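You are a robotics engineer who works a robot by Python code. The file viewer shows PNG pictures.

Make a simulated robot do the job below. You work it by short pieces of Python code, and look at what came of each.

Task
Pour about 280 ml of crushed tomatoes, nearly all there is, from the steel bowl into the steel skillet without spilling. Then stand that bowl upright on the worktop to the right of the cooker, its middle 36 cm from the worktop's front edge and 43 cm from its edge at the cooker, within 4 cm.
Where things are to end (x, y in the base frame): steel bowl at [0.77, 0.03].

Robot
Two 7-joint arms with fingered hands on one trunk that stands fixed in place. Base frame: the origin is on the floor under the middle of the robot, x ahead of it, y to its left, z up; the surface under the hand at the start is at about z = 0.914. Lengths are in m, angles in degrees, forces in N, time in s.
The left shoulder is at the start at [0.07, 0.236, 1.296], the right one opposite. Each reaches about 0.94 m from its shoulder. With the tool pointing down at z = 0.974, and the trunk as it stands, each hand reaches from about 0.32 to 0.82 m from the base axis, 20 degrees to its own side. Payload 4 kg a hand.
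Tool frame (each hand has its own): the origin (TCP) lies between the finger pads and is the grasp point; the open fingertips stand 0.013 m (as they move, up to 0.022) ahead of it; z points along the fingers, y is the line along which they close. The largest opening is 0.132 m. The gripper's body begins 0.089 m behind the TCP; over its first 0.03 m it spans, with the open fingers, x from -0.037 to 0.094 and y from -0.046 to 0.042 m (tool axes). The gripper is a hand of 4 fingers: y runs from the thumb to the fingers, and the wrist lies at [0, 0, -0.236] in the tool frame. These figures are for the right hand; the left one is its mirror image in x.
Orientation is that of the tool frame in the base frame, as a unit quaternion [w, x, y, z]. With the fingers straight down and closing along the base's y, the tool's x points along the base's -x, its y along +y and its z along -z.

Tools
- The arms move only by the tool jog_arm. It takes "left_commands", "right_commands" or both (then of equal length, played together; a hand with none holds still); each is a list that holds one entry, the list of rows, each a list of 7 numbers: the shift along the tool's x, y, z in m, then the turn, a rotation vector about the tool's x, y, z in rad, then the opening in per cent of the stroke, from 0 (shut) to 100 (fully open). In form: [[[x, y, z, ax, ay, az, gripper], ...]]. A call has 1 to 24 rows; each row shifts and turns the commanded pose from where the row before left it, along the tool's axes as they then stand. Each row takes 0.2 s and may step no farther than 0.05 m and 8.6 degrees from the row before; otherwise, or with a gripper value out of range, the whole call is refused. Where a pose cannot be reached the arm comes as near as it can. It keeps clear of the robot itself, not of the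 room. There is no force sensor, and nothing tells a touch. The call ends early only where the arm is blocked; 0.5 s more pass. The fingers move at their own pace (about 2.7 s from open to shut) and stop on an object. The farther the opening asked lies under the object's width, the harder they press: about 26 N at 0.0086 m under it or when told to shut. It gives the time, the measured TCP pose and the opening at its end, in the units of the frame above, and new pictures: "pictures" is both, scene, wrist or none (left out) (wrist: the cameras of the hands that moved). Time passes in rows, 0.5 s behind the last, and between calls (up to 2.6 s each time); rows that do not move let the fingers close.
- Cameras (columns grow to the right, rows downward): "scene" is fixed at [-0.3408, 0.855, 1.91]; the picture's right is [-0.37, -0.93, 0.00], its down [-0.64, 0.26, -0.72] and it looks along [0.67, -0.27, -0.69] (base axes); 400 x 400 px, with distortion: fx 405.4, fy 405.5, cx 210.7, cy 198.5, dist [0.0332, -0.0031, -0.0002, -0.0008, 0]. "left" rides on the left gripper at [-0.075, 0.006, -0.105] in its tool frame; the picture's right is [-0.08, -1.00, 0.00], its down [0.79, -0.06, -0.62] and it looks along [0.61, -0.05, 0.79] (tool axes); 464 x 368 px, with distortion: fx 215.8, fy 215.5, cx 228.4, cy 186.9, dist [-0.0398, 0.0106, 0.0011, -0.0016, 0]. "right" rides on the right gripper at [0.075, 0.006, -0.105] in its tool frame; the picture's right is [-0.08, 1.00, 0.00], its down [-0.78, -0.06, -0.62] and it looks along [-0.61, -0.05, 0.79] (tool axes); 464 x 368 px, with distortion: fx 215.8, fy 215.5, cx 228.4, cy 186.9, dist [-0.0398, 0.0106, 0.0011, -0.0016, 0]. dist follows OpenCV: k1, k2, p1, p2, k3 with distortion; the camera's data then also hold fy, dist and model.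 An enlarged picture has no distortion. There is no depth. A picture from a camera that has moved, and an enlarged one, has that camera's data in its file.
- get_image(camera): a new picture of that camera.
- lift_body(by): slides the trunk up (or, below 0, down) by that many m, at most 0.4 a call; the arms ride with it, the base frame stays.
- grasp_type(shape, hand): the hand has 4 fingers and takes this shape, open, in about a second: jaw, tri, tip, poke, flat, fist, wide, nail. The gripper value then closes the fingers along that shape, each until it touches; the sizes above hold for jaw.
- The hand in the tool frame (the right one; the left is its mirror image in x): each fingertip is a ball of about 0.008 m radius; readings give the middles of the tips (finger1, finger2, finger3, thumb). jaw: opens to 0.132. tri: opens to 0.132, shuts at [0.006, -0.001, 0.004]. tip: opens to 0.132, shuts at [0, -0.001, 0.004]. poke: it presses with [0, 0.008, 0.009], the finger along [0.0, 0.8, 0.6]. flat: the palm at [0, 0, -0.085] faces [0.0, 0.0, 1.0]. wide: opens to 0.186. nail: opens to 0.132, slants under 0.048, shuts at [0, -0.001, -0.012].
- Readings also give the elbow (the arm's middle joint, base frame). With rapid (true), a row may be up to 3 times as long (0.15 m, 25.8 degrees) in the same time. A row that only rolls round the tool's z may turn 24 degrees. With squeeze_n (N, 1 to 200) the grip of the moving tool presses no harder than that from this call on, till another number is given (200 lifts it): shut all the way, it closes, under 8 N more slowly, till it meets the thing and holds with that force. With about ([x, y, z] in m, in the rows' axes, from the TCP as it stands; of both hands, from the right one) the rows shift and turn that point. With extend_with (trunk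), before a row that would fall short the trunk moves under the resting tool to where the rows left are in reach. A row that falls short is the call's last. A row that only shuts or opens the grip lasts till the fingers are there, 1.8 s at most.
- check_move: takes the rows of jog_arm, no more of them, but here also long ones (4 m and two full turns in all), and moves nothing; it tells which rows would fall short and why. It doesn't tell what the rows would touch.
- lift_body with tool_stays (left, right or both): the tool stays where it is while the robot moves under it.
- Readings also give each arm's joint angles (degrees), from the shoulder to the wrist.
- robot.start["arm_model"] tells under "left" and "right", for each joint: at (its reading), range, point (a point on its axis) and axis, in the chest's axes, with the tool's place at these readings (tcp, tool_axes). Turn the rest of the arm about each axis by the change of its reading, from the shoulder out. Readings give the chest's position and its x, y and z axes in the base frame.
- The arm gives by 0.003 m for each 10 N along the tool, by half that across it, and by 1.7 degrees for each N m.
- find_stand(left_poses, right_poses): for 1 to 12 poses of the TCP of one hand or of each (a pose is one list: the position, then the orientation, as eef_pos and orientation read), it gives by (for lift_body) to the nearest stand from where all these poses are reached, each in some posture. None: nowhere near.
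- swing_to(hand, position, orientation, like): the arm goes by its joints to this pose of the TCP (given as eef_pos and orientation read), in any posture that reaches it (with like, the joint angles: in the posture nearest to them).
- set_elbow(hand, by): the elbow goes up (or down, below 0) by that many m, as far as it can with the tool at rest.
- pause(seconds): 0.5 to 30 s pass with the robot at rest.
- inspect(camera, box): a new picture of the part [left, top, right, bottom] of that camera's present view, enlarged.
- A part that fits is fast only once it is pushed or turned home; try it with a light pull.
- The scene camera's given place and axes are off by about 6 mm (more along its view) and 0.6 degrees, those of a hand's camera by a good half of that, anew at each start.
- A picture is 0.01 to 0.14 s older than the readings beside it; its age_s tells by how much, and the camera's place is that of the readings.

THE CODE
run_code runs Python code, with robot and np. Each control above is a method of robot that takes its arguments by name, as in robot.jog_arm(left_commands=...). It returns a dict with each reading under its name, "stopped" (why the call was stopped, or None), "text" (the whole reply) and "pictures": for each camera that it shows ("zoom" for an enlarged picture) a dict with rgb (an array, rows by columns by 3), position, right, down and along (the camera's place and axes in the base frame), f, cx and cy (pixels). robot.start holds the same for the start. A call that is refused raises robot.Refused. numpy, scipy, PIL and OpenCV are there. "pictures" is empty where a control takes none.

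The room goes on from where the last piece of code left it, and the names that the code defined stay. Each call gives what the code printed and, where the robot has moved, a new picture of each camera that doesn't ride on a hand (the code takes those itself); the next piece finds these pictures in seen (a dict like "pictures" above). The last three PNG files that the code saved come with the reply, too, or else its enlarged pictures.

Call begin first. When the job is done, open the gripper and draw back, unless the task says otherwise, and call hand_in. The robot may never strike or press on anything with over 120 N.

Request:
begin()

```text
The code runs in /workdir/runs/start0.
t: 0.0
left_eef_pos: [0.4619, 0.4501, 1.3338]
left_orientation: [-0.001, 0.0, 1.0, -0.001]
left_grip_width: 0.1318
left_shape: jaw
left_fingertips: [[-0.0232, 0.0748, 0.0046], [0.0003, 0.0738, 0.0057], [0.0226, 0.0742, 0.0055], [0.0006, -0.0765, 0.0042]]
left_joint angles: [151.6, -5.1, 115.9, 84.3, 83.7, 62.2, -67.7]
left_elbow: [0.2464, 0.2353, 1.594]
right_eef_pos: [0.5609, -0.0103, 1.2474]
right_orientation: [-0.001, 0.0, 1.0, 0.0]
right_grip_width: 0.1321
right_shape: jaw
right_fingertips: [[0.0233, 0.0735, 0.0054], [-0.0006, 0.0735, 0.0044], [-0.0234, 0.0736, 0.0053], [-0.0002, -0.0762, 0.005]]
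right_joint angles: [134.7, -0.4, -118.2, 69.0, -83.7, 51.0, 60.7]
right_elbow: [0.328, -0.2032, 1.5294]
trunk travel left (down, up): [-0.775, 0.165]
chest position: [0.004, 0.0019, 1.2956]
chest axes: [[1.0, -0.0002, -0.0035], [0.0002, 1.0, -0.0011], [0.0035, 0.0011, 1.0]]
at 0 s; pictures: scene
```

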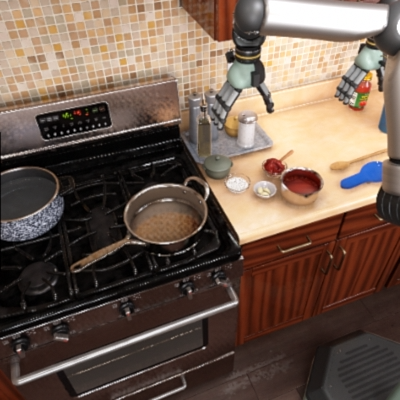

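```python
from PIL import Image
import json
print(robot.start.keys())
print(robot.start['arm_model'])
def save(p,name,scale=1):
    im=Image.fromarray(p['rgb'])
    if scale!=1: im=im.resize((int(im.width*scale),int(im.height*scale)),Image.LANCZOS)
    im.save(name)
L=robot.get_image(camera='left')['pictures']['left']
R=robot.get_image(camera='right')['pictures']['right']
Z=robot.inspect(camera='scene',box=[190,110,390,250])['pictures']['zoom']
save(L,'l.png',2);save(R,'r.png',2);save(Z,'z.png')
for p in (L,R,Z): print({k:(v if k!='rgb' else v.shape) for k,v in p.items()})
```

```text
dict_keys(['stopped', 'text', 't', 'left_eef_pos', 'left_orientation', 'left_grip_width', 'left_shape', 'left_fingertips', 'left_joint angles', 'left_elbow', 'right_eef_pos', 'right_orientation', 'right_grip_width', 'right_shape', 'right_fingertips', 'right_joint angles', 'right_elbow', 'trunk travel left (down, up)', 'chest position', 'chest axes', 'pictures', 'arm_model'])
{'left': {'at': [151.62, -5.08, 115.92, 84.3, 83.74, 62.21, -67.67], 'range': [[-66.0, 170.0], [-23.0, 147.0], [-147.0, 147.0], [2.0, 144.0], [-84.0, 84.0], [-115.0, 115.0], [-172.0, 172.0]], 'point': [[0.0655, 0.1608, 0.0007], [0.0655, 0.234, 0.0008], [0.1145, 0.2247, 0.0923], [0.2422, 0.2311, 0.3015], [0.3866, 0.4728, 0.316], [0.451, 0.4464, 0.2798], [0.4513, 0.4465, 0.2248]], 'axis': [[0.0, -1.0, -0.0011], [-0.8814, -0.0005, 0.4723], [-0.4705, 0.0895, -0.8779], [-0.7745, 0.4349, 0.4594], [-0.4262, 0.178, -0.887], [0.3803, 0.9249, 0.0029], [-0.0058, -0.0008, 1.0]], 'slides': [False, False, False, False, False, False, False], 'tcp': [0.4523, 0.4466, 0.0434], 'tool_axes': [[-1.0, 0.0004, -0.0058], [0.0004, 1.0, 0.0008], [0.0058, 0.0008, -1.0]]}, 'right': {'at': [134.66, -0.42, -118.2, 69.0, -83.7, 50.95, 60.71], 'range':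 [[-66.0, 170.0], [-23.0, 147.0], [-147.0, 147.0], [2.0, 144.0], [-84.0, 84.0], [-115.0, 115.0], [-172.0, 172.0]], 'point': [[0.0655, -0.1637, 0.0003], [0.0655, -0.237, 0.0002], [0.1394, -0.2363, 0.0738], [0.322, -0.207, 0.2347], [0.4963, 0.0145, 0.2414], [0.5498, -0.0152, 0.1923], [0.5502, -0.0151, 0.1373]], 'axis': [[0.0, -1.0, -0.0011], [0.7054, 0.0008, -0.7088], [0.7088, 0.0065, 0.7054], [-0.6241, 0.4718, 0.6228], [0.5439, -0.3099, 0.7798], [0.489, 0.8723, 0.0056], [0.0072, 0.0024, -1.0]], 'slides': [False, False, False, False, False, False, False], 'tcp': [0.5515, -0.0146, -0.044], 'tool_axes': [[-1.0, -0.0001, -0.0072], [-0.0001, 1.0, 0.0024], [0.0072, 0.0024, -1.0]]}}
{'position': array([0.5371, 0.4544, 1.4381]), 'right': array([ 7.66e-02, -9.97e-01,  9.00e-04]), 'down': array([-0.7847, -0.0598,  0.6171]), 'along': array([-0.6152, -0.048 , -0.7869]), 'f': 215.8, 'cx': 228.4, 'cy': 186.9, 'fy': 215.5, 'dist': array([-0.0398,  0.0106,  0.0011, -0.0016,  0.    ]), 'model': 'radial', 'age_s': 0.039, 'rgb': (368, 464, 3)}
{'position': array([ 0.4855, -0.0073,  1.3511]), 'right': array([ 7.80e-02,  9.97e-01, -2.00e-04]), 'down': array([ 0.7849, -0.0613,  0.6166]), 'along': array([ 0.6147, -0.0483, -0.7873]), 'f': 215.8, 'cx': 228.4, 'cy': 186.9, 'fy': 215.5, 'dist': array([-0.0398,  0.0106,  0.0011, -0.0016,  0.    ]), 'model': 'radial', 'age_s': 0.026, 'rgb': (368, 464, 3)}
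{'position': array([-0.3408,  0.855 ,  1.91  ]), 'right': array([-0.3728, -0.9279,  0.    ]), 'down': array([-0.6445,  0.259 , -0.7195]), 'along': array([ 0.6676, -0.2682, -0.6945]), 'f': 814.8, 'cx': 41.4, 'cy': 237.0, 'age_s': 0.077, 'rgb': (400, 400, 3)}
at 0 s; pictures: l.png, r.png, z.png
```

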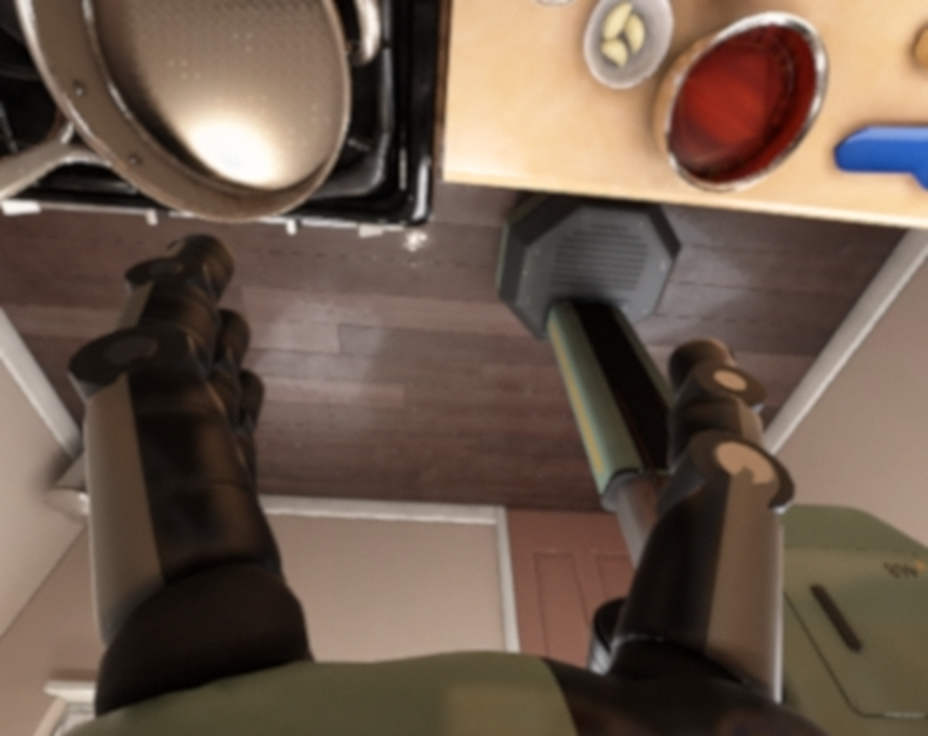

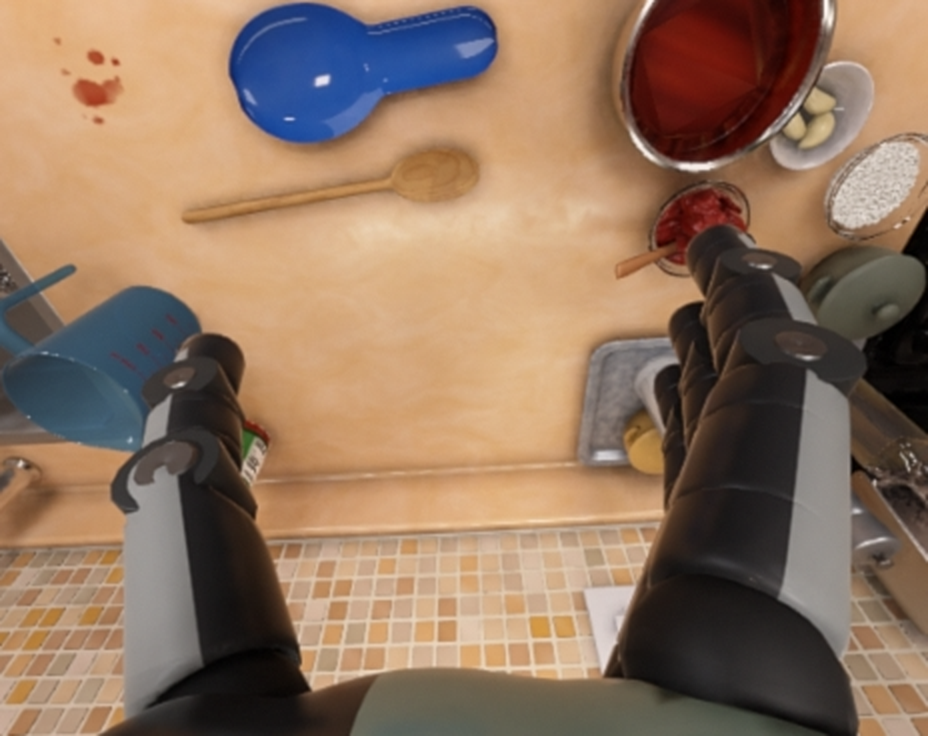

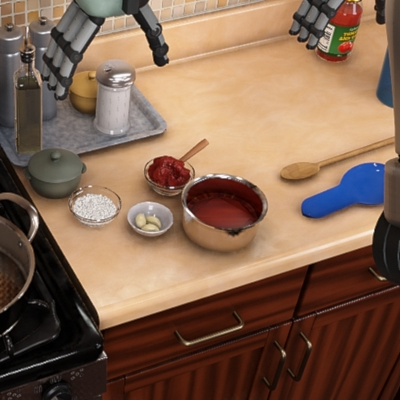

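```python
import cv2
from scipy.spatial.transform import Rotation as Rot
def ray(p,u,v):
    if 'dist' in p and p['dist'] is not None:
        K=np.array([[p['f'],0,p['cx']],[0,p.get('fy',p['f']),p['cy']],[0,0,1]])
        x,y=cv2.undistortPoints(np.array([[[u,v]]],float),K,np.array(p['dist'],float))[0,0]
    else:
        x,y=(u-p['cx'])/p['f'],(v-p['cy'])/p.get('fy',p['f'])
    d=np.array(p['along'])+x*np.array(p['right'])+y*np.array(p['down'])
    return np.array(p['position']),d/np.linalg.norm(d)
def onz(p,u,v,z):
    o,d=ray(p,u,v); return o+d*(z-o[2])/d[2]
def proj(p,P):
    P=np.atleast_2d(np.array(P,float))-np.array(p['position'])
    c=np.stack([P@p['right'],P@p['down'],P@p['along']],1)
    K=np.array([[p['f'],0,p['cx']],[0,p.get('fy',p['f']),p['cy']],[0,0,1]])
    d=np.array(p.get('dist',np.zeros(5)),float)
    return cv2.projectPoints(c,np.zeros(3),np.zeros(3),K,d)[0][:,0]
def tri(*obs):
    A=np.zeros((3,3));b=np.zeros(3)
    for p,u,v in obs:
        o,d=ray(p,u,v);M=np.eye(3)-np.outer(d,d);A+=M;b+=M@o
    X=np.linalg.solve(A,b)
    return X,[np.linalg.norm(np.cross(X-ray(p,u,v)[0],ray(p,u,v)[1])) for p,u,v in obs]
Zb=robot.inspect(camera='scene',box=[268,153,335,220])['pictures']['zoom']
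Zs=robot.inspect(camera='scene',box=[65,150,225,310])['pictures']['zoom']
Zr=robot.inspect(camera='right',box=[290,0,440,150])['pictures']['zoom']
save(Zb,'a.png',2);save(Zs,'b.png',2);save(Zr,'c.png',2)
print(Zr['rgb'].shape)
```

```text
(374, 464, 3)
at 0 s; pictures: a.png, b.png, c.png
```

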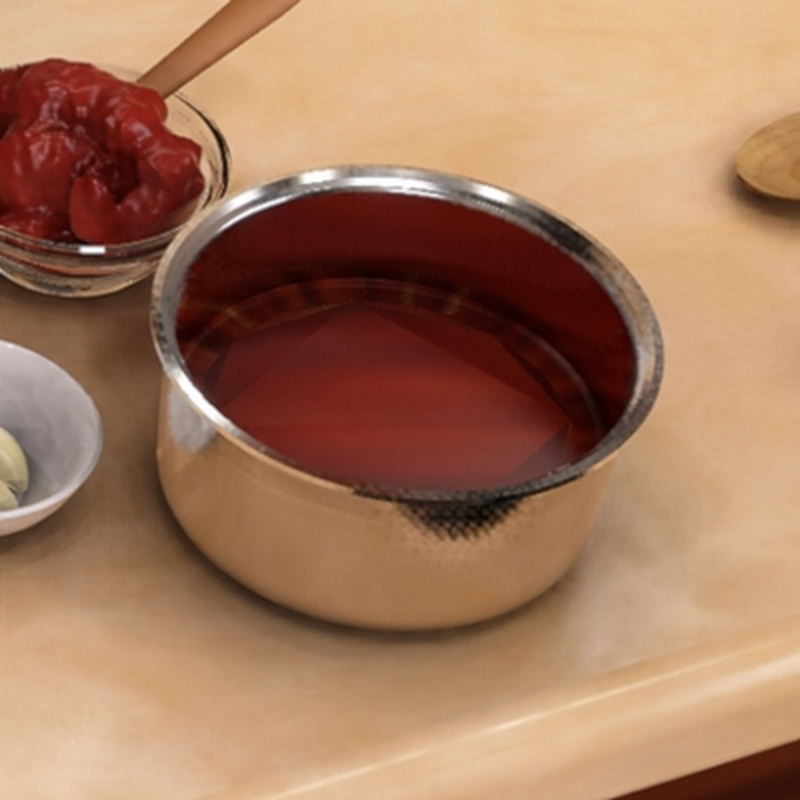

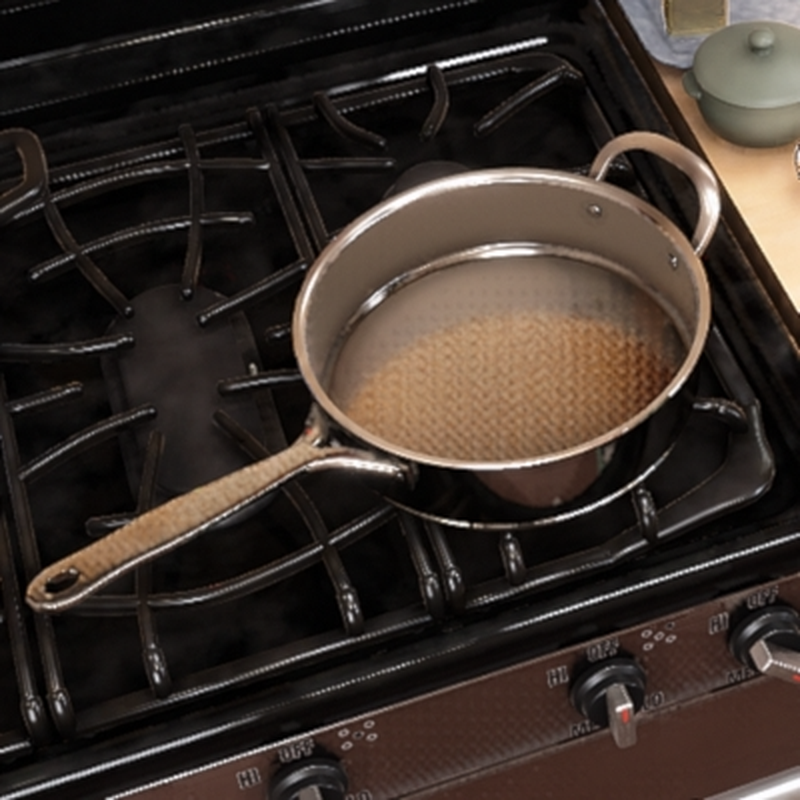

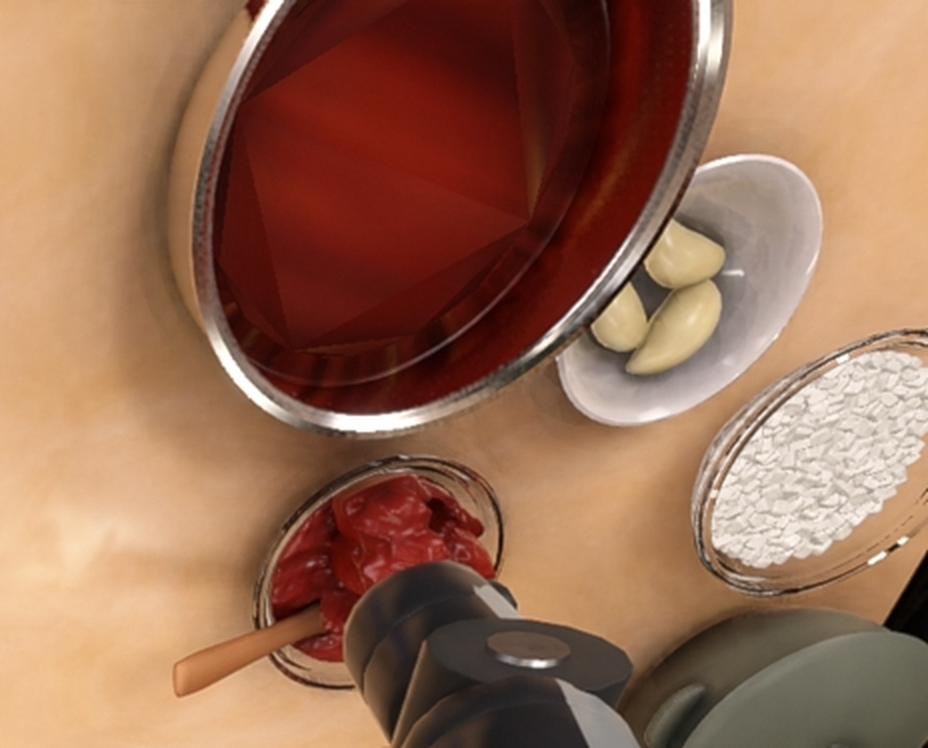

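```python
from scipy.optimize import least_squares
def fitc(obs,x0,fixz=None):
    def res(x):
        z=x[2] if fixz is None else fixz
        r=[]
        for p,pts,s in obs:
            for u,v in pts:
                P=onz(p,(u+.5)/s-.5,(v+.5)/s-.5,z); r.append(np.hypot(P[0]-x[0],P[1]-x[1])-x[3])
        return np.array(r)
    o=least_squares(res,x0); return o.x.round(4),np.std(o.fun).round(4)
b1=[(152,310),(165,255),(230,193),(360,165),(500,185),(600,245),(660,340),(650,415),(600,465),(520,495),(440,503),(350,493),(270,465),(190,405)]
b2=[(268,0),(205,170),(192,250),(205,335),(270,415),(360,436),(460,412),(560,345),(660,235),(715,120),(733,20)]
b3=[(665,135),(690,62),(770,12),(815,30),(829,75),(800,145),(730,190),(685,180)]
print(fitc([(Zb,b1,2),(Zr,b2,2),(L,b3,2)],[.5,.15,.98,.07]))
print(fitc([(Zr,b2,2),(L,b3,2)],[.5,.15,.98,.07]))
for z in (.96,.97,.98,.99):
    print(z,[fitc([o],[.5,.15,z,.07],z) for o in [(Zb,b1,2),(Zr,b2,2),(L,b3,2)]])
s1=[(293,330),(310,265),(380,203),(500,168),(600,181),(680,230),(712,305),(690,375),(620,438),(510,469),(420,461),(340,422)]
s2=[(20,0),(45,80),(100,155),(170,205),(240,220),(300,200),(340,150),(353,90),(335,0)]
print(fitc([(Zs,s1,2),(L,s2,2)],[.5,.6,1.0,.12]))
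# bowl bottom
print(fitc([(Zb,[(160,480),(200,555),(300,612),(410,630),(500,614),(570,570)],2)],[.5,.15,.92,.06],.916))
for n,(u,v) in dict(corner=(445,181),edge=(925,226)).items(): print(n,onz(L,u/2,v/2,.914))
for n,(u,v) in dict(garlic=(150,217),paste=(169,175),salt=(95,206),green=(55,175),rest_l=(303,208),spoon=(282,172),spoon2=(398,141),corner=(100,318),edge=(370,229),tray1=(165,130),tray2=(18,163),bottle=(333,56),jug=(385,100)).items(): print(n,onz(Z,u,v,.925).round(3))
```

```text
(array([0.5105, 0.1794, 0.9877, 0.0718]), np.float64(0.0038))
(array([0.5103, 0.1828, 0.9784, 0.0727]), np.float64(0.0009))
0.96 [(array([0.5377, 0.1553, 0.9301, 0.0755]), np.float64(0.0007)), (array([0.5109, 0.1922, 0.96  , 0.0766]), np.float64(0.001)), (array([0.5096, 0.172 , 1.1319, 0.0754]), np.float64(0.0004))]
0.97 [(array([0.5284, 0.1626, 0.9658, 0.0747]), np.float64(0.0007)), (array([0.5103, 0.1871, 0.8669, 0.0746]), np.float64(0.001)), (array([0.5102, 0.1779, 0.9382, 0.0738]), np.float64(0.0004))]
0.98 [(array([0.5192, 0.17  , 0.9627, 0.0739]), np.float64(0.0007)), (array([0.5096, 0.182 , 0.978 , 0.0726]), np.float64(0.001)), (array([0.5107, 0.1838, 0.98  , 0.0722]), np.float64(0.0004))]
0.99 [(array([0.5099, 0.1774, 0.9727, 0.0732]), np.float64(0.0007)), (array([0.509 , 0.1769, 2.111 , 0.0707]), np.float64(0.001)), (array([0.5113, 0.1897, 0.9901, 0.0706]), np.float64(0.0004))]
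(array([0.5106, 0.6609, 1.023 , 0.1263]), np.float64(0.0017))
(array([0.5229, 0.1672, 0.92  , 0.0646]), np.float64(0.0004))
corner [0.40771564 0.4574308  0.914     ]
edge [ 0.40851774 -0.1465428   0.914     ]
garlic [0.581 0.275 0.925]
paste [0.673 0.188 0.925]
salt [0.645 0.354 0.925]
green [0.753 0.388 0.925]
rest_l [0.5   0.008 0.925]
spoon [ 0.601 -0.015  0.925]
spoon2 [ 0.597 -0.284  0.925]
corner [0.401 0.457 0.925]
edge [ 0.409 -0.069  0.925]
tray1 [0.801 0.128 0.925]
tray2 [0.813 0.44  0.925]
bottle [ 0.907 -0.357  0.925]
jug [ 0.722 -0.352  0.925]
at 0 s; pictures: none, as the robot has not moved
```

```python
A=robot.inspect(camera='scene',box=[195,25,305,135])['pictures']['zoom']
r=robot.grasp_type(shape='wide',hand='left');print(r['text'])
B=robot.inspect(camera='scene',box=[195,25,305,135])['pictures']['zoom']
save(A,'a.png',2);save(B,'b.png',2)
```

```text
t: 0.9
left_eef_pos: [0.4618, 0.4499, 1.3339]
left_orientation: [-0.001, 0.0, 1.0, -0.001]
left_grip_width: 0.1846
left_shape: wide
left_fingertips: [[-0.0231, 0.1003, -0.0125], [0.0004, 0.1007, -0.0115], [0.0234, 0.101, -0.0119], [0.0005, -0.1013, -0.0148]]
left_joint angles: [151.7, -5.0, 116.0, 84.2, 83.8, 62.3, -67.5]
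left_elbow: [0.2464, 0.2353, 1.594]
right_eef_pos: [0.5609, -0.0103, 1.2473]
right_orientation: [-0.001, 0.0, 1.0, -0.001]
right_grip_width: 0.1321
right_shape: jaw
right_fingertips: [[0.0233, 0.0735, 0.0054], [-0.0006, 0.0735, 0.0044], [-0.0234, 0.0736, 0.0053], [-0.0002, -0.0762, 0.005]]
right_joint angles: [134.7, -0.5, -118.3, 68.9, -83.8, 51.1, 60.6]
right_elbow: [0.328, -0.2032, 1.5294]
trunk travel left (down, up): [-0.775, 0.165]
chest position: [0.004, 0.0018, 1.2956]
chest axes: [[1.0, 0.0, -0.0035], [0.0, 1.0, -0.0011], [0.0035, 0.0011, 1.0]]
at 1 s; pictures: scene, a.png, b.png
```

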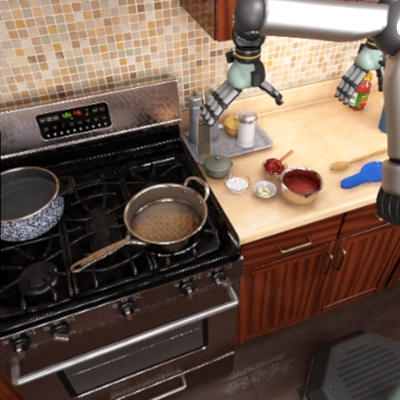

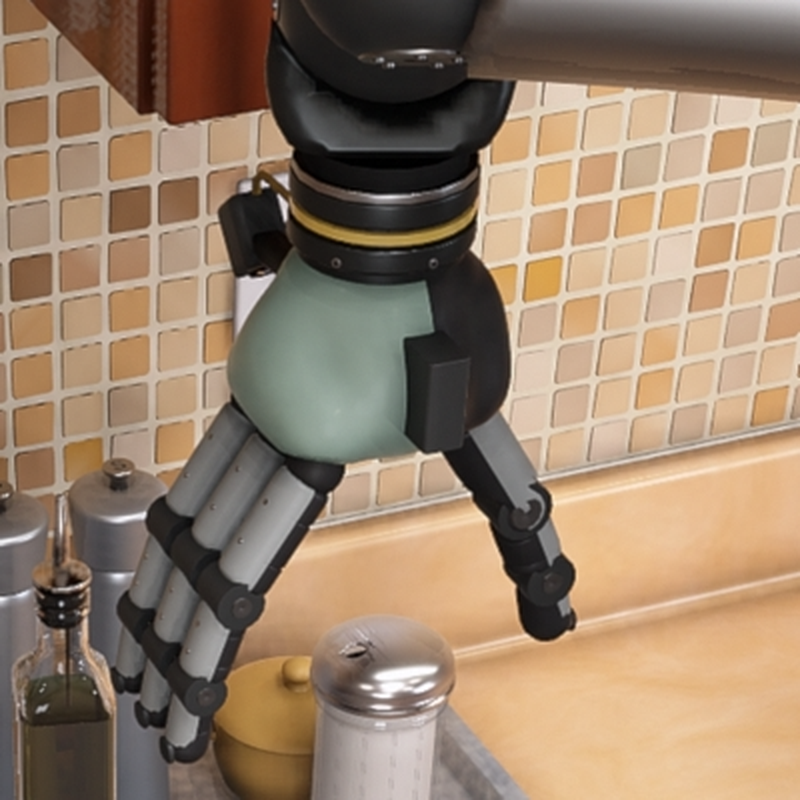

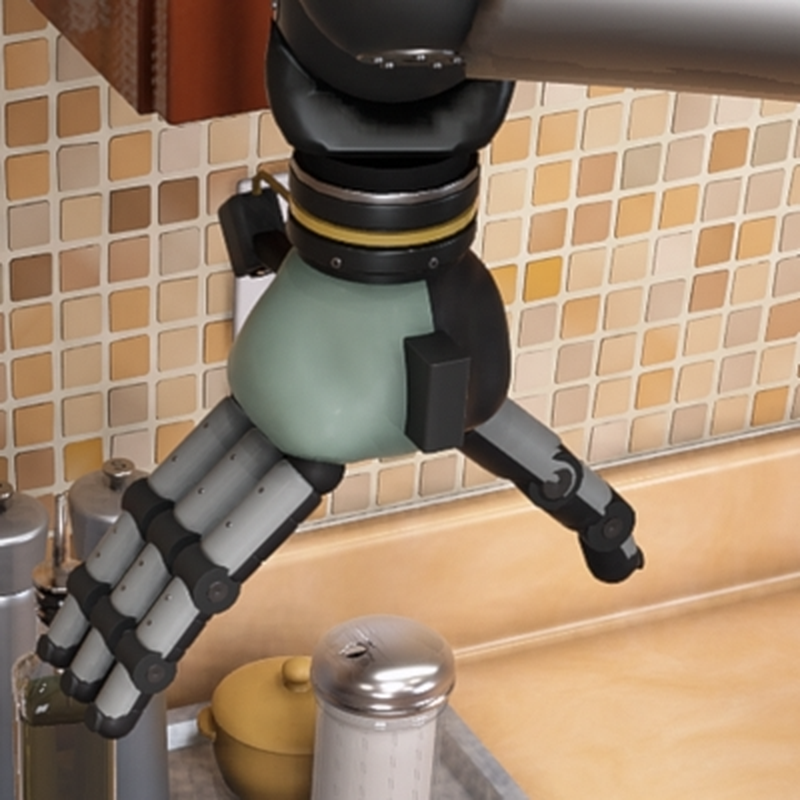

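```python
def onx(p,u,v,x):
    o,d=ray(p,u,v); return o+d*(x-o[0])/d[0]
T=np.array([0.4619,0.45,1.3339])
def tl(P): d=P-T; return np.array([-d[0],d[1],-d[2]]).round(4)
for nm,p,pts in (('jaw',A,[(242,607,.033),(207,697,.033),(185,748,.023),(315,475,.026),(528,515,.012),(555,583,.011),(545,618,0)]),('wide',B,[(217,593,.033),(154,673,.033),(112,716,.023),(557,485,.012),(618,529,.011),(613,561,0)])):
    print(nm,[tl(onx(p,u/2,v/2,T[0]-x)) for u,v,x in pts])
for g in (80,70,62):
    r=robot.jog_arm(left_commands=[[[0,0,0,0,0,0,g]]])
    print(g,r['left_grip_width'],r['left_fingertips'])
    if g==70:
        C=robot.inspect(camera='scene',box=[195,25,305,135])['pictures']['zoom'];save(C,'a.png',2)
r=robot.jog_arm(left_commands=[[[0,0,0,0,0,0,100]]]);print(r['text'])
```

```text
jaw [array([ 0.033 ,  0.0503, -0.0564]), array([ 0.033 ,  0.0621, -0.0245]), array([0.023 , 0.0654, 0.0013]), array([ 0.026 ,  0.0228, -0.095 ]), array([ 0.012 , -0.0664, -0.054 ]), array([ 0.011 , -0.0809, -0.0235]), array([-0.    , -0.0852, -0.002 ])]
wide [array([ 0.033 ,  0.0595, -0.0637]), array([ 0.033 ,  0.0814, -0.0386]), array([ 0.023 ,  0.0923, -0.0184]), array([ 0.012 , -0.0765, -0.0633]), array([ 0.011 , -0.1039, -0.0399]), array([-0.    , -0.1107, -0.0196])]
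80 0.1494 [[-0.0224, 0.0823, 0.0014], [-0.0004, 0.082, 0.0006], [0.0231, 0.0826, 0.0012], [0.0, -0.0838, -0.0023]]
70 0.1306 [[-0.0227, 0.0695, 0.0068], [0.0009, 0.0695, 0.0067], [0.0231, 0.0695, 0.0072], [0.0003, -0.0698, 0.0058]]
62 0.1134 [[-0.0225, 0.0641, 0.0062], [-0.0003, 0.0646, 0.0058], [0.0234, 0.0647, 0.0065], [0.0, -0.0653, 0.0043]]
t: 7.8
left_eef_pos: [0.4596, 0.4488, 1.3351]
left_orientation: [-0.001, 0.0, 1.0, -0.001]
left_grip_width: 0.1861
left_shape: wide
left_fingertips: [[-0.0225, 0.102, -0.0121], [-0.0003, 0.1019, -0.0128], [0.0228, 0.1024, -0.013], [0.0004, -0.1008, -0.0153]]
left_joint angles: [151.8, -5.1, 115.9, 84.4, 83.9, 62.4, -67.5]
left_elbow: [0.2464, 0.2344, 1.596]
right_eef_pos: [0.5609, -0.0103, 1.2473]
right_orientation: [-0.001, 0.0, 1.0, -0.001]
right_grip_width: 0.1321
right_shape: jaw
right_fingertips: [[0.0233, 0.0735, 0.0054], [-0.0006, 0.0735, 0.0044], [-0.0234, 0.0736, 0.0053], [-0.0002, -0.0762, 0.005]]
right_joint angles: [134.7, -0.5, -118.3, 68.9, -83.8, 51.1, 60.6]
right_elbow: [0.328, -0.2032, 1.5294]
left joints allow a turn about the tool's z of: [100.0, -280.0]
trunk travel left (down, up): [-0.775, 0.165]
chest position: [0.004, 0.0018, 1.2956]
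chest axes: [[1.0, 0.0, -0.0035], [0.0, 1.0, -0.0011], [0.0035, 0.0011, 1.0]]
at 8 s; pictures: scene, a.png
```

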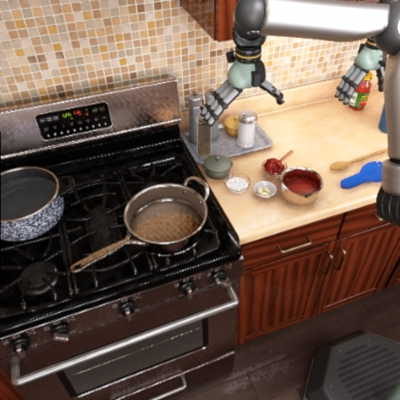

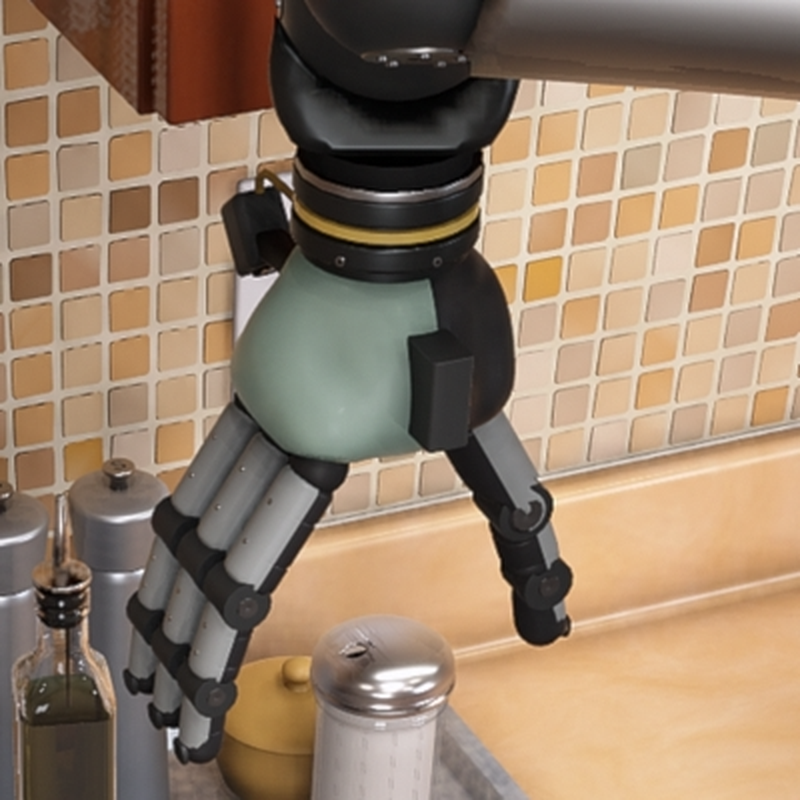

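```python
AM=robot.start['arm_model']
def fk(q,hand='left',chest=None):
    m=AM[hand]; Rm=np.eye(3); t=np.zeros(3); pts=[]
    for i in range(7):
        p=np.array(m['point'][i]); a=np.array(m['axis'][i]); a=a/np.linalg.norm(a)
        pts.append(Rm@p+t)
        Ri=Rot.from_rotvec(a*np.radians(q[i]-m['at'][i])).as_matrix()
        t=t+Rm@(p-Ri@p); Rm=Rm@Ri
    c=np.array([0.004,0.0019,1.2956]) if chest is None else np.array(chest)
    CA=np.array(robot.start['chest axes']).T
    return c+CA@(Rm@np.array(m['tcp'])+t), CA@Rm@np.array(m['tool_axes']).T, [c+CA@p for p in pts]
def ik(P,Rm,q0,hand='left',chest=None,w=0.0002,wm=0.02):
    rg=np.array(AM[hand]['range']); mid=rg.mean(1); half=(rg[:,1]-rg[:,0])/2
    def res(q):
        p,Rq,_=fk(q,hand,chest)
        return np.r_[(p-P)*10,Rot.from_matrix(Rq@Rm.T).as_rotvec()*2,w*(q-q0),wm*((q-mid)/half)**3]
    o=least_squares(res,np.clip(q0,rg[:,0]+.1,rg[:,1]-.1),bounds=(rg[:,0],rg[:,1]))
    return o.x,np.linalg.norm(o.fun[:6])
def Rz(d): return Rot.from_euler('z',d,degrees=True).as_matrix()
def Ry(d): return Rot.from_euler('y',d,degrees=True).as_matrix()
def Rx(d): return Rot.from_euler('x',d,degrees=True).as_matrix()
R0=np.array([[0,0,-1],[0,1,0],[1,0,0]],float).T   # columns: tool x,y,z
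def side(yaw,al): return Rz(yaw)@Ry(al)@R0
def quat(Rm): x,y,z,w=Rot.from_matrix(Rm).as_quat(); return [float(w),float(x),float(y),float(z)]
def q2R(q): return Rot.from_quat([q[1],q[2],q[3],q[0]]).as_matrix()
print(fk(r['left_joint angles'])[0])
print('garlic',fitc([(L,[(584,45),(600,78),(630,87),(660,60),(674,15)],2),(Zr,[(700,163),(760,155),(815,195),(815,270),(750,365),(630,426),(565,385)],2)],[.57,.28,.94,.04]))
print('paste',fitc([(Zr,[(400,455),(480,472),(507,530),(255,600),(290,520),(300,680)],2),(Zb,[(230,160),(200,110),(190,230),(90,255),(0,240)],2)],[.67,.19,.95,.04]))
np.set_printoptions(suppress=True,precision=3,linewidth=150)
for dz in (0,-0.1,-0.2):
  ch=[0.004,0.0019,1.2956+dz]
  for yaw in (-15,0,15):
    for nm,P in (('grasp',[.507,.182,.952]),('place',[.767,.03,.952])):
        q,e=ik(np.array(P),side(yaw,8),np.array([10,40,0,100,0,0,0.]),chest=ch)
        print(dz,yaw,nm,q.round(0),round(e,3),fk(q,chest=ch)[2][3])
```

```text
[0.45508506 0.4481231  1.337801  ]
garlic (array([0.5565, 0.2964, 0.9401, 0.0402]), np.float64(0.0009))
paste (array([0.6413, 0.2066, 0.9602, 0.0457]), np.float64(0.0014))
0 -15 grasp [-29.  17.  -7. 126.  -2. -12. 102.] 0.0 [-0.067  0.334  0.99 ]
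0 -15 place [ 17.  -5. -17.  79.   3. -15.  90.] 0.0 [0.197 0.195 0.974]
0 0 grasp [-28.  12. -21. 126.  24. -14.  88.] 0.0 [-0.063  0.295  0.979]
0 0 place [ 19. -11. -25.  74.  28. -12.  86.] 0.0 [0.204 0.158 0.984]
0 15 grasp [-23.   2. -30. 121.  45.  -8.  75.] 0.0 [-0.042  0.23   0.966]
0 15 place [ 26. -19. -29.  59.  49.  -6.  88.] 0.001 [0.234 0.107 1.016]
-0.1 -15 grasp [-26.  25.  -8. 140.   1. -28. 109.] 0.0 [-0.04   0.381  0.898]
-0.1 -15 place [ 20.  -4. -19.  92.   4. -30.  91.] 0.0 [0.215 0.202 0.881]
-0.1 0 grasp [-22.  14. -25. 140.  33. -30.  79.] 0.0 [-0.034  0.306  0.87 ]
-0.1 0 place [ 23.  -9. -30.  87.  34. -27.  82.] 0.0 [0.226 0.168 0.891]
-0.1 15 grasp [-18.  -1. -35. 136.  53. -19.  58.] 0.0 [-0.016  0.211  0.859]
-0.1 15 place [ 29. -17. -35.  73.  56. -20.  79.] 0.0 [0.251 0.118 0.922]
-0.2 -15 grasp [  93.   61. -147.  144.   75.  -38.  129.] 0.309 [0.253 0.532 1.078]
-0.2 -15 place [ 27.  -5. -19.  99.   4. -44.  92.] 0.0 [0.251 0.198 0.801]
-0.2 0 grasp [ 16.  30. -61. 144.  84. -40.  63.] 0.312 [0.168 0.388 0.798]
-0.2 0 place [ 31.  -8. -32.  94.  41. -41.  76.] 0.0 [0.266 0.169 0.816]
-0.2 15 grasp [  4.  -1. -49. 144.  84. -26.  32.] 0.069 [0.113 0.204 0.751]
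-0.2 15 place [ 37. -18. -36.  80.  64. -31.  69.] 0.001 [0.284 0.113 0.849]
at 8 s; pictures: none, as the robot has not moved
```

```python
print('spoon tip',tri((Zr,180/2,680/2),(Z,206,141)))
print('tray corner',tri((R,598/2,345/2),(Z,165,128)))
RIM=0.0725; H=0.066
def pour_pose(lip,yaw,beta,th,al=8,c=0.003,below=0.028):
    phi=np.radians(yaw+beta); d=np.array([np.cos(phi),np.sin(phi),0]); ax=np.cross([0,0,1],d)
    Rt=Rot.from_rotvec(ax*np.radians(th)).as_matrix()
    fw=np.array([np.cos(np.radians(yaw)),np.sin(np.radians(yaw)),0])
    tcp_rel=-RIM*d-np.array([0,0,below])-c*fw
    return np.array(lip)+Rt@tcp_rel, Rt@side(yaw,al)
for beta in (-45,45,-60):
  for yaw in (20,40,60):
    q=np.array([0,30,0,100,0,-10,90.]);print('beta',beta,'yaw',yaw)
    for th in (0,30,60,90,120):
        P,Rm=pour_pose([.51,.665,1.04+0.09*max(0,1-th/60)],yaw,beta,th)
        q,e=ik(P,Rm,q)
        print('  ',th,q.round(0),round(e,3),fk(q)[2][3],P)
```

```text
spoon tip (array([0.661, 0.125, 0.994]), [np.float64(0.0012907081383157057), np.float64(0.001290708138315644)])
tray corner (array([0.783, 0.136, 0.94 ]), [np.float64(0.004985949135078456), np.float64(0.004985949135078546)])
beta -45 yaw 20
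   0 [-20.  25.  65. 112. -44. -14. 136.] 0.0 [-0.023  0.411  1.009] [0.441 0.695 1.102]
   30 [-26.  41.  65. 115. -60. -34. 141.] 0.0 [-0.022  0.487  1.072] [0.438 0.696 1.098]
   60 [-36.  70.  56. 112. -77. -44. 162.] 0.001 [0.028 0.571 1.21 ] [0.453 0.689 1.091]
   90 [-30. 107.  28.  99. -84. -29. 172.] 0.198 [0.152 0.564 1.382] [0.484 0.675 1.115]
   120 [-55. 146.  17.  78. -84.  -4. 172.] 0.098 [0.327 0.422 1.439] [0.521 0.658 1.119]
beta -45 yaw 40
   0 [-18.  14.  51. 126. -15. -39. 120.] 0.0 [-0.011  0.344  0.974] [0.435 0.669 1.102]
   30 [ 12.   9.  62. 127. -45. -76.  97.] 0.001 [0.155 0.316 0.967] [0.431 0.67  1.098]
   60 [  12.   26.   41.  117.  -36. -102.   91.] 0.0 [0.154 0.408 1.005] [0.448 0.668 1.091]
   90 [  19.   50.    7.  102.   -0. -115.   65.] 0.182 [0.17  0.505 1.099] [0.482 0.665 1.115]
   120 [  48.   53.  -31.   73.   -0. -115.   53.] 0.549 [0.253 0.502 1.166] [0.523 0.662 1.119]
beta -45 yaw 60
   0 [ -5.   9.  24. 127.  49. -42.  71.] 0.0 [0.07  0.305 0.954] [0.438 0.644 1.102]
   30 [ 35.  -9.  39. 125.  73. -44. -12.] 0.001 [0.289 0.203 1.027] [0.435 0.643 1.098]
   60 [ 65. -14.  57. 107.  73. -13. -47.] 0.0 [0.388 0.175 1.167] [0.451 0.647 1.091]
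   90 [ 90.  -9.  80.  78.  65.  29. -60.] 0.0 [0.418 0.215 1.3  ] [0.484 0.656 1.115]
   120 [ 99.  12. 119.  38.  36.  87. -86.] 0.001 [0.401 0.337 1.334] [0.523 0.666 1.119]
beta 45 yaw 20
   0 [-21.  19.  54. 126. -35. -26. 134.] 0.0 [-0.026  0.373  0.99 ] [0.477 0.598 1.102]
   30 [  2.  24.  66. 120. -84. -37. 172.] 0.175 [0.093 0.404 0.991] [0.475 0.595 1.098]
   60 [ -1.  37.  63.  93. -84. -17. 172.] 0.922 [0.081 0.469 1.036] [0.482 0.61  1.091]
   90 [  96.   61. -147.   14.  -84.  106.  172.] 0.793 [0.253 0.533 1.29 ] [0.496 0.641 1.115]
   120 [  93.   65. -147.   19.  -84.  115.  172.] 1.367 [0.235 0.543 1.279] [0.514 0.678 1.119]
beta 45 yaw 40
   0 [-14.  16.  27. 129.  17. -45. 100.] 0.0 [0.02  0.347 0.969] [0.501 0.591 1.102]
   30 [ 30. -12.  55. 129.  11. -80.  68.] 0.001 [0.259 0.186 1.007] [0.501 0.587 1.098]
   60 [  36.    5.   55.  117.   20. -107.   83.] 0.0 [0.286 0.29  1.028] [0.503 0.604 1.091]
   90 [  53.   12.   69.   99.    0. -115.  107.] 0.368 [0.344 0.335 1.105] [0.505 0.637 1.115]
   120 [  86.   57.   36.    2.   74. -115.   54.] 0.149 [0.245 0.537 1.31 ] [0.509 0.678 1.119]
beta 45 yaw 60
   0 [ 10.   3.  14. 118.  58. -33.  58.] 0.0 [0.161 0.261 0.96 ] [0.527 0.592 1.102]
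   30 [ 32.  -7.  29. 120.  72. -52.  41.] 0.001 [0.275 0.21  1.015] [0.528 0.589 1.098]
   60 [ 92. -10.  87. 114.  73. -41.  -8.] 0.0 [0.417 0.205 1.312] [0.524 0.605 1.091]
   90 [130.  21. 111.  99.  70.  -9. -19.] 0.0 [0.317 0.389 1.489] [0.515 0.637 1.115]
   120 [148.  54. 123.  74.  70.  20.  -4.] 0.0 [0.183 0.531 1.443] [0.505 0.677 1.119]
beta -60 yaw 20
   0 [-19.  28.  64. 108. -44. -14. 135.] 0.0 [-0.011  0.422  1.012] [0.452 0.711 1.102]
   30 [-20.  36.  63. 112. -52. -32. 123.] 0.0 [-0.01   0.461  1.041] [0.449 0.713 1.098]
   60 [-19.  44.  53. 116. -56. -54. 113.] 0.0 [0.013 0.497 1.072] [0.461 0.702 1.09 ]
   90 [  2.  41.  37. 116. -51. -85.  79.] 0.0 [0.103 0.476 1.045] [0.487 0.681 1.114]
   120 [  10.   58.    4.  110.  -41. -100.   73.] 0.0 [0.131 0.532 1.122] [0.518 0.655 1.118]
beta -60 yaw 40
   0 [-15.  15.  53. 123. -17. -38. 121.] 0.0 [0.001 0.352 0.974] [0.44  0.688 1.102]
   30 [-11.  22.  52. 125. -27. -62. 106.] 0.0 [0.028 0.392 0.987] [0.436 0.689 1.098]
   60 [-11.  40.  38. 121. -27. -84.  99.] 0.0 [0.044 0.472 1.04 ] [0.452 0.684 1.09 ]
   90 [   6.   51.   16.  111.  -26. -105.   83.] 0.0 [0.123 0.51  1.088] [0.483 0.672 1.114]
   120 [  34.   63.  -30.   97.   -6. -115.   60.] 0.004 [0.189 0.537 1.166] [0.521 0.658 1.118]
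beta -60 yaw 60
   0 [ -6.  12.  26. 126.  45. -43.  76.] 0.0 [0.062 0.321 0.958] [0.436 0.662 1.102]
   30 [ 20.   0.  32. 124.  67. -48.   6.] 0.001 [0.213 0.254 0.978] [0.432 0.662 1.098]
   60 [ 43. -10.  42. 112.  72. -26. -39.] 0.0 [0.324 0.198 1.06 ] [0.449 0.662 1.09 ]
   90 [ 61. -12.  50.  93.  70.   3. -61.] 0.0 [0.38  0.186 1.144] [0.482 0.662 1.114]
   120 [ 74.  -9.  66.  67.  64.  35. -75.] 0.0 [0.407 0.208 1.212] [0.523 0.662 1.118]
at 8 s; pictures: none, as the robot has not moved
```

```python
from scipy.spatial.transform import Slerp
ST=r; GR={'left':100,'right':100}
def cur(h): return np.array(ST[h+'_eef_pos'],float),q2R(ST[h+'_orientation'])
def rows_of(h,poses,g=None,start=None):
    P,Rm=cur(h) if start is None else start; out=[]
    for i,(P2,R2) in enumerate(poses):
        gg=GR[h] if g is None else (g[i] if hasattr(g,'__len__') else g)
        out.append([float(x) for x in np.r_[Rm.T@(np.array(P2)-P),Rot.from_matrix(Rm.T@R2).as_rotvec(),gg]])
        P,Rm=np.array(P2,float),R2
    return out
def interp(a,b,dl=0.03,da=6,smooth=True):
    P,Rm=a;P2,R2=b;P2=np.array(P2,float)
    rv=Rot.from_matrix(Rm.T@R2).as_rotvec()
    n=max(np.linalg.norm(P2-P)/dl,np.degrees(np.linalg.norm(rv))/da)
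    n=max(1,int(np.ceil(n*(1.5 if smooth else 1))))
    ss=np.arange(1,n+1)/n
    if smooth: ss=3*ss**2-2*ss**3
    return [(P+(P2-P)*s,Rm@Rot.from_rotvec(rv*s).as_matrix()) for s in ss]
def show(h):
    P,Rm=cur(h);print(h,'t',ST['t'],'pos',P.round(4).tolist(),'z',Rm[:,2],'y',Rm[:,1],'w',ST[h+'_grip_width'],'q',ST[h+'_joint angles'],'elb',ST[h+'_elbow'],'chest',ST['chest position'],'stopped',ST['stopped'])
def play(h,poses,g=None,**kw):
    global ST
    rows=rows_of(h,poses,g)
    for i in range(0,len(rows),24):
        ST=robot.jog_arm(**{h+'_commands':[rows[i:i+24]]},**kw)
        if ST['stopped']: print('STOP',ST['text']);break
    GR[h]=rows[-1][6]
    show(h); return not ST['stopped']
def goto(h,P,Rm=None,g=None,dl=0.03,da=6,smooth=True,**kw):
    a=cur(h)
    return play(h,interp(a,(P,a[1] if Rm is None else Rm),dl,da,smooth),g,**kw)
def chk(h,poses):
    c=robot.check_move(**{h+'_commands':[rows_of(h,poses)]}); print(c['text']); return c
def pic(c): return robot.get_image(camera=c)['pictures'][c]
def zoom(c,box): return robot.inspect(camera=c,box=[int(b) for b in box])['pictures']['zoom']
def rside(yaw,al): return side(yaw,al)@Rz(180)
Pr=np.array([.49,-.10,1.06]);Rr=rside(80,15)
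print(ik(Pr,Rr,np.array(ST['right_joint angles']),'right'))
print(ik(Pr,Rr,np.array([0,40,0,100,0,0,0.]),'right'))
chk('right',[([.5,-.12,1.25],Rz(-100)@cur('right')[1]),(Pr,Rr)])
chk('left',[([.50,.25,1.2],side(8,45)),([.495,.18,1.09],side(8,8))])
```

```text
(array([ 69.847,  70.994, -92.882, 115.703, -10.505,  29.936, 152.072]), np.float64(0.0003460058667664546))
(array([ 18.701,  51.465, -18.347, 113.038, -55.448,  22.554, 136.451]), np.float64(0.0003340343729596257))
every row is in reach
right fingertips at the last pose, as now bent (base frame): [[0.563, -0.105, 1.081], [0.562, -0.11, 1.059], [0.561, -0.116, 1.037], [0.415, -0.085, 1.059]]
left hand would fall short: row 1, 2 (row 1: the arm would meet the robot's body; short by 0.143 m and 27.0 degrees; another posture of the arm reaches the last pose; with extend_with the robot looks for a place from which the rows are in reach)
left fingertips at the last pose, as now bent (base frame): [[0.472, 0.279, 1.115], [0.469, 0.279, 1.092], [0.466, 0.279, 1.069], [0.494, 0.078, 1.092]]
at 8 s; pictures: scene
```

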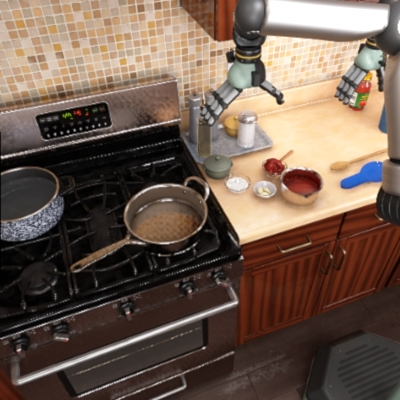

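```python
goto('right',[.5,-.12,1.25],Rz(-100)@cur('right')[1],da=8)
goto('right',Pr,Rr,da=8)
R1=pic('right');save(R1,'a.png',2)
c=proj(R1,[.51,.182,.95])[0];print(c)
Z1=zoom('right',[c[0]-70,max(0,c[1]-55),c[0]+70,c[1]+55]);save(Z1,'b.png',2)
```

```text
right t 12.5 pos [0.4975, -0.1245, 1.2497] z [ 0.002  0.004 -1.   ] y [ 0.985 -0.173  0.001] w 0.1321 q [144.5, 21.2, -120.2, 98.5, -76.5, 48.0, 169.4] elb [0.2772, -0.3359, 1.5596] chest [0.0052, 0.0013, 1.2967] stopped None
right t 16.5 pos [0.4889, -0.0978, 1.0612] z [ 0.168  0.952 -0.256] y [ 0.985 -0.174 -0.   ] w 0.1321 q [59.8, 71.1, -80.7, 116.6, -15.1, 28.9, 150.3] elb [0.1936, -0.553, 1.2299] chest [0.004, -0.0004, 1.2972] stopped None
[214.623  97.789]
at 17 s; pictures: scene, a.png, b.png
```

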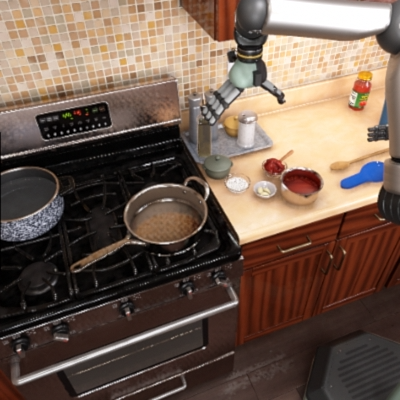

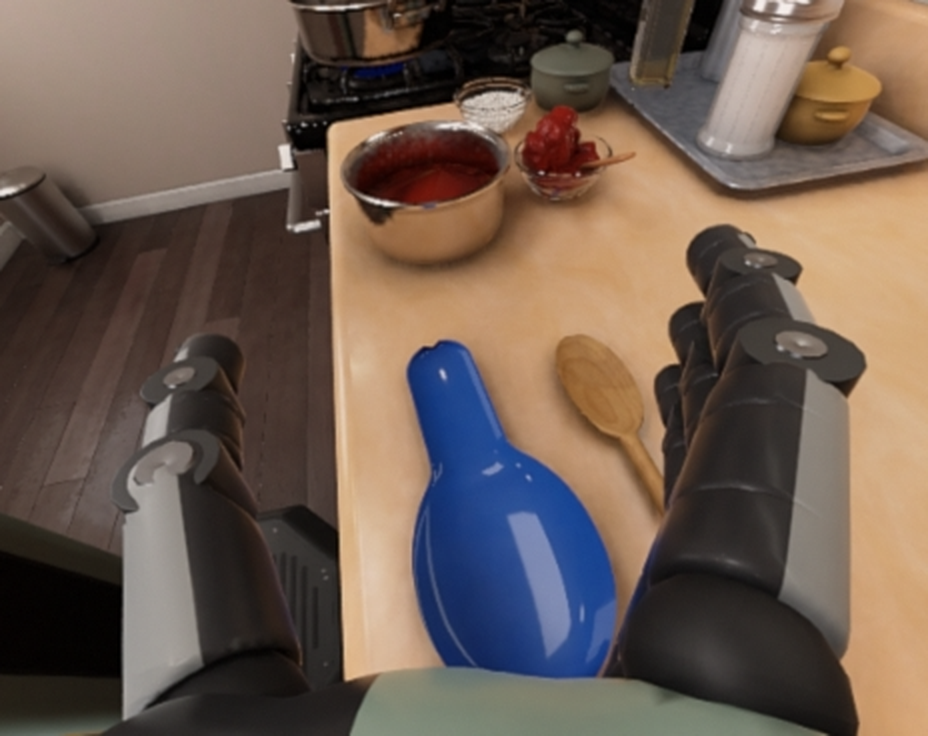

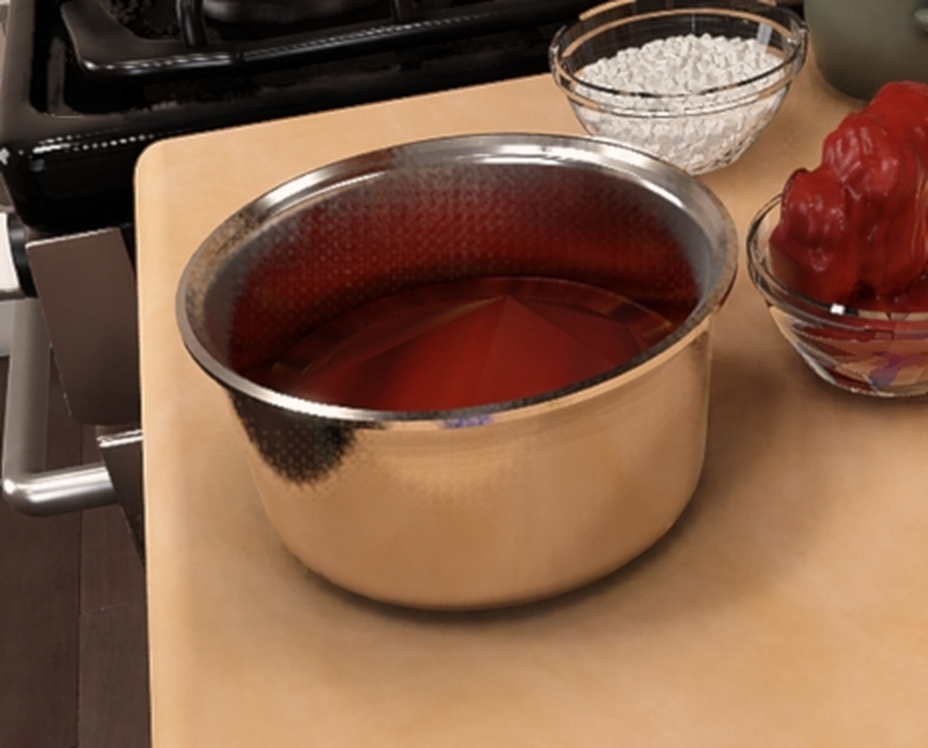

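```python
b4=[(176,305),(200,245),(290,178),(400,145),(510,133),(620,143),(700,180),(738,245),(715,305),(640,360),(520,405),(400,420),(290,405),(210,365)]
print(fitc([(Zr,b2,2),(Z1,b4,2)],[.5,.15,.98,.07]),fitc([(Zr,b2,2),(L,b3,2),(Z1,b4,2)],[.5,.15,.98,.07]))
from PIL import ImageDraw
def overlay(p,curves,name,s=2):
    im=Image.fromarray(p['rgb']);im=im.resize((im.width*s,im.height*s),Image.LANCZOS);d=ImageDraw.Draw(im)
    for c in curves:
        for u,v in proj(p,c): 
            u=(u+.5)*s-.5;v=(v+.5)*s-.5;d.ellipse([u-1,v-1,u+1,v+1],fill=(0,255,0))
    im.save(name)
def circ(c,r,n=72): a=np.linspace(0,2*np.pi,n,endpoint=False);return np.array(c)+r*np.stack([np.cos(a),np.sin(a),0*a],1)
x=fitc([(Zr,b2,2),(Z1,b4,2)],[.5,.15,.98,.07])[0]
overlay(Z1,[circ(x[:3],x[3]),circ([x[0],x[1],.965],.065),circ([x[0],x[1],.93],.063),circ([x[0],x[1],.914],.056)],'a.png')
Pl=np.array([.50,.20,1.16]);Rl=side(8,15)
q,e=ik(Pl,Rl,np.array([-25,20,0,125,10,-14,90.]));print(q,e)
ST=robot.swing_to(hand='left',position=Pl.tolist(),orientation=quat(Rl),like=[float(v) for v in q]);show('left')
```

```text
(array([0.51 , 0.179, 0.986, 0.071]), np.float64(0.0009)) (array([0.51 , 0.183, 0.984, 0.072]), np.float64(0.002))
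[  5.679 -10.911 -39.145 144.     84.    -35.376  19.218] 0.391019222765783
Traceback (most recent call last):
  File "code10", line 16, in <module>
    ST=robot.swing_to(hand='left',position=Pl.tolist(),orientation=quat(Rl),like=[float(v) for v in q]);show('left')
Refused: it found no way there; nothing moved
at 17 s; pictures: scene, a.png
```

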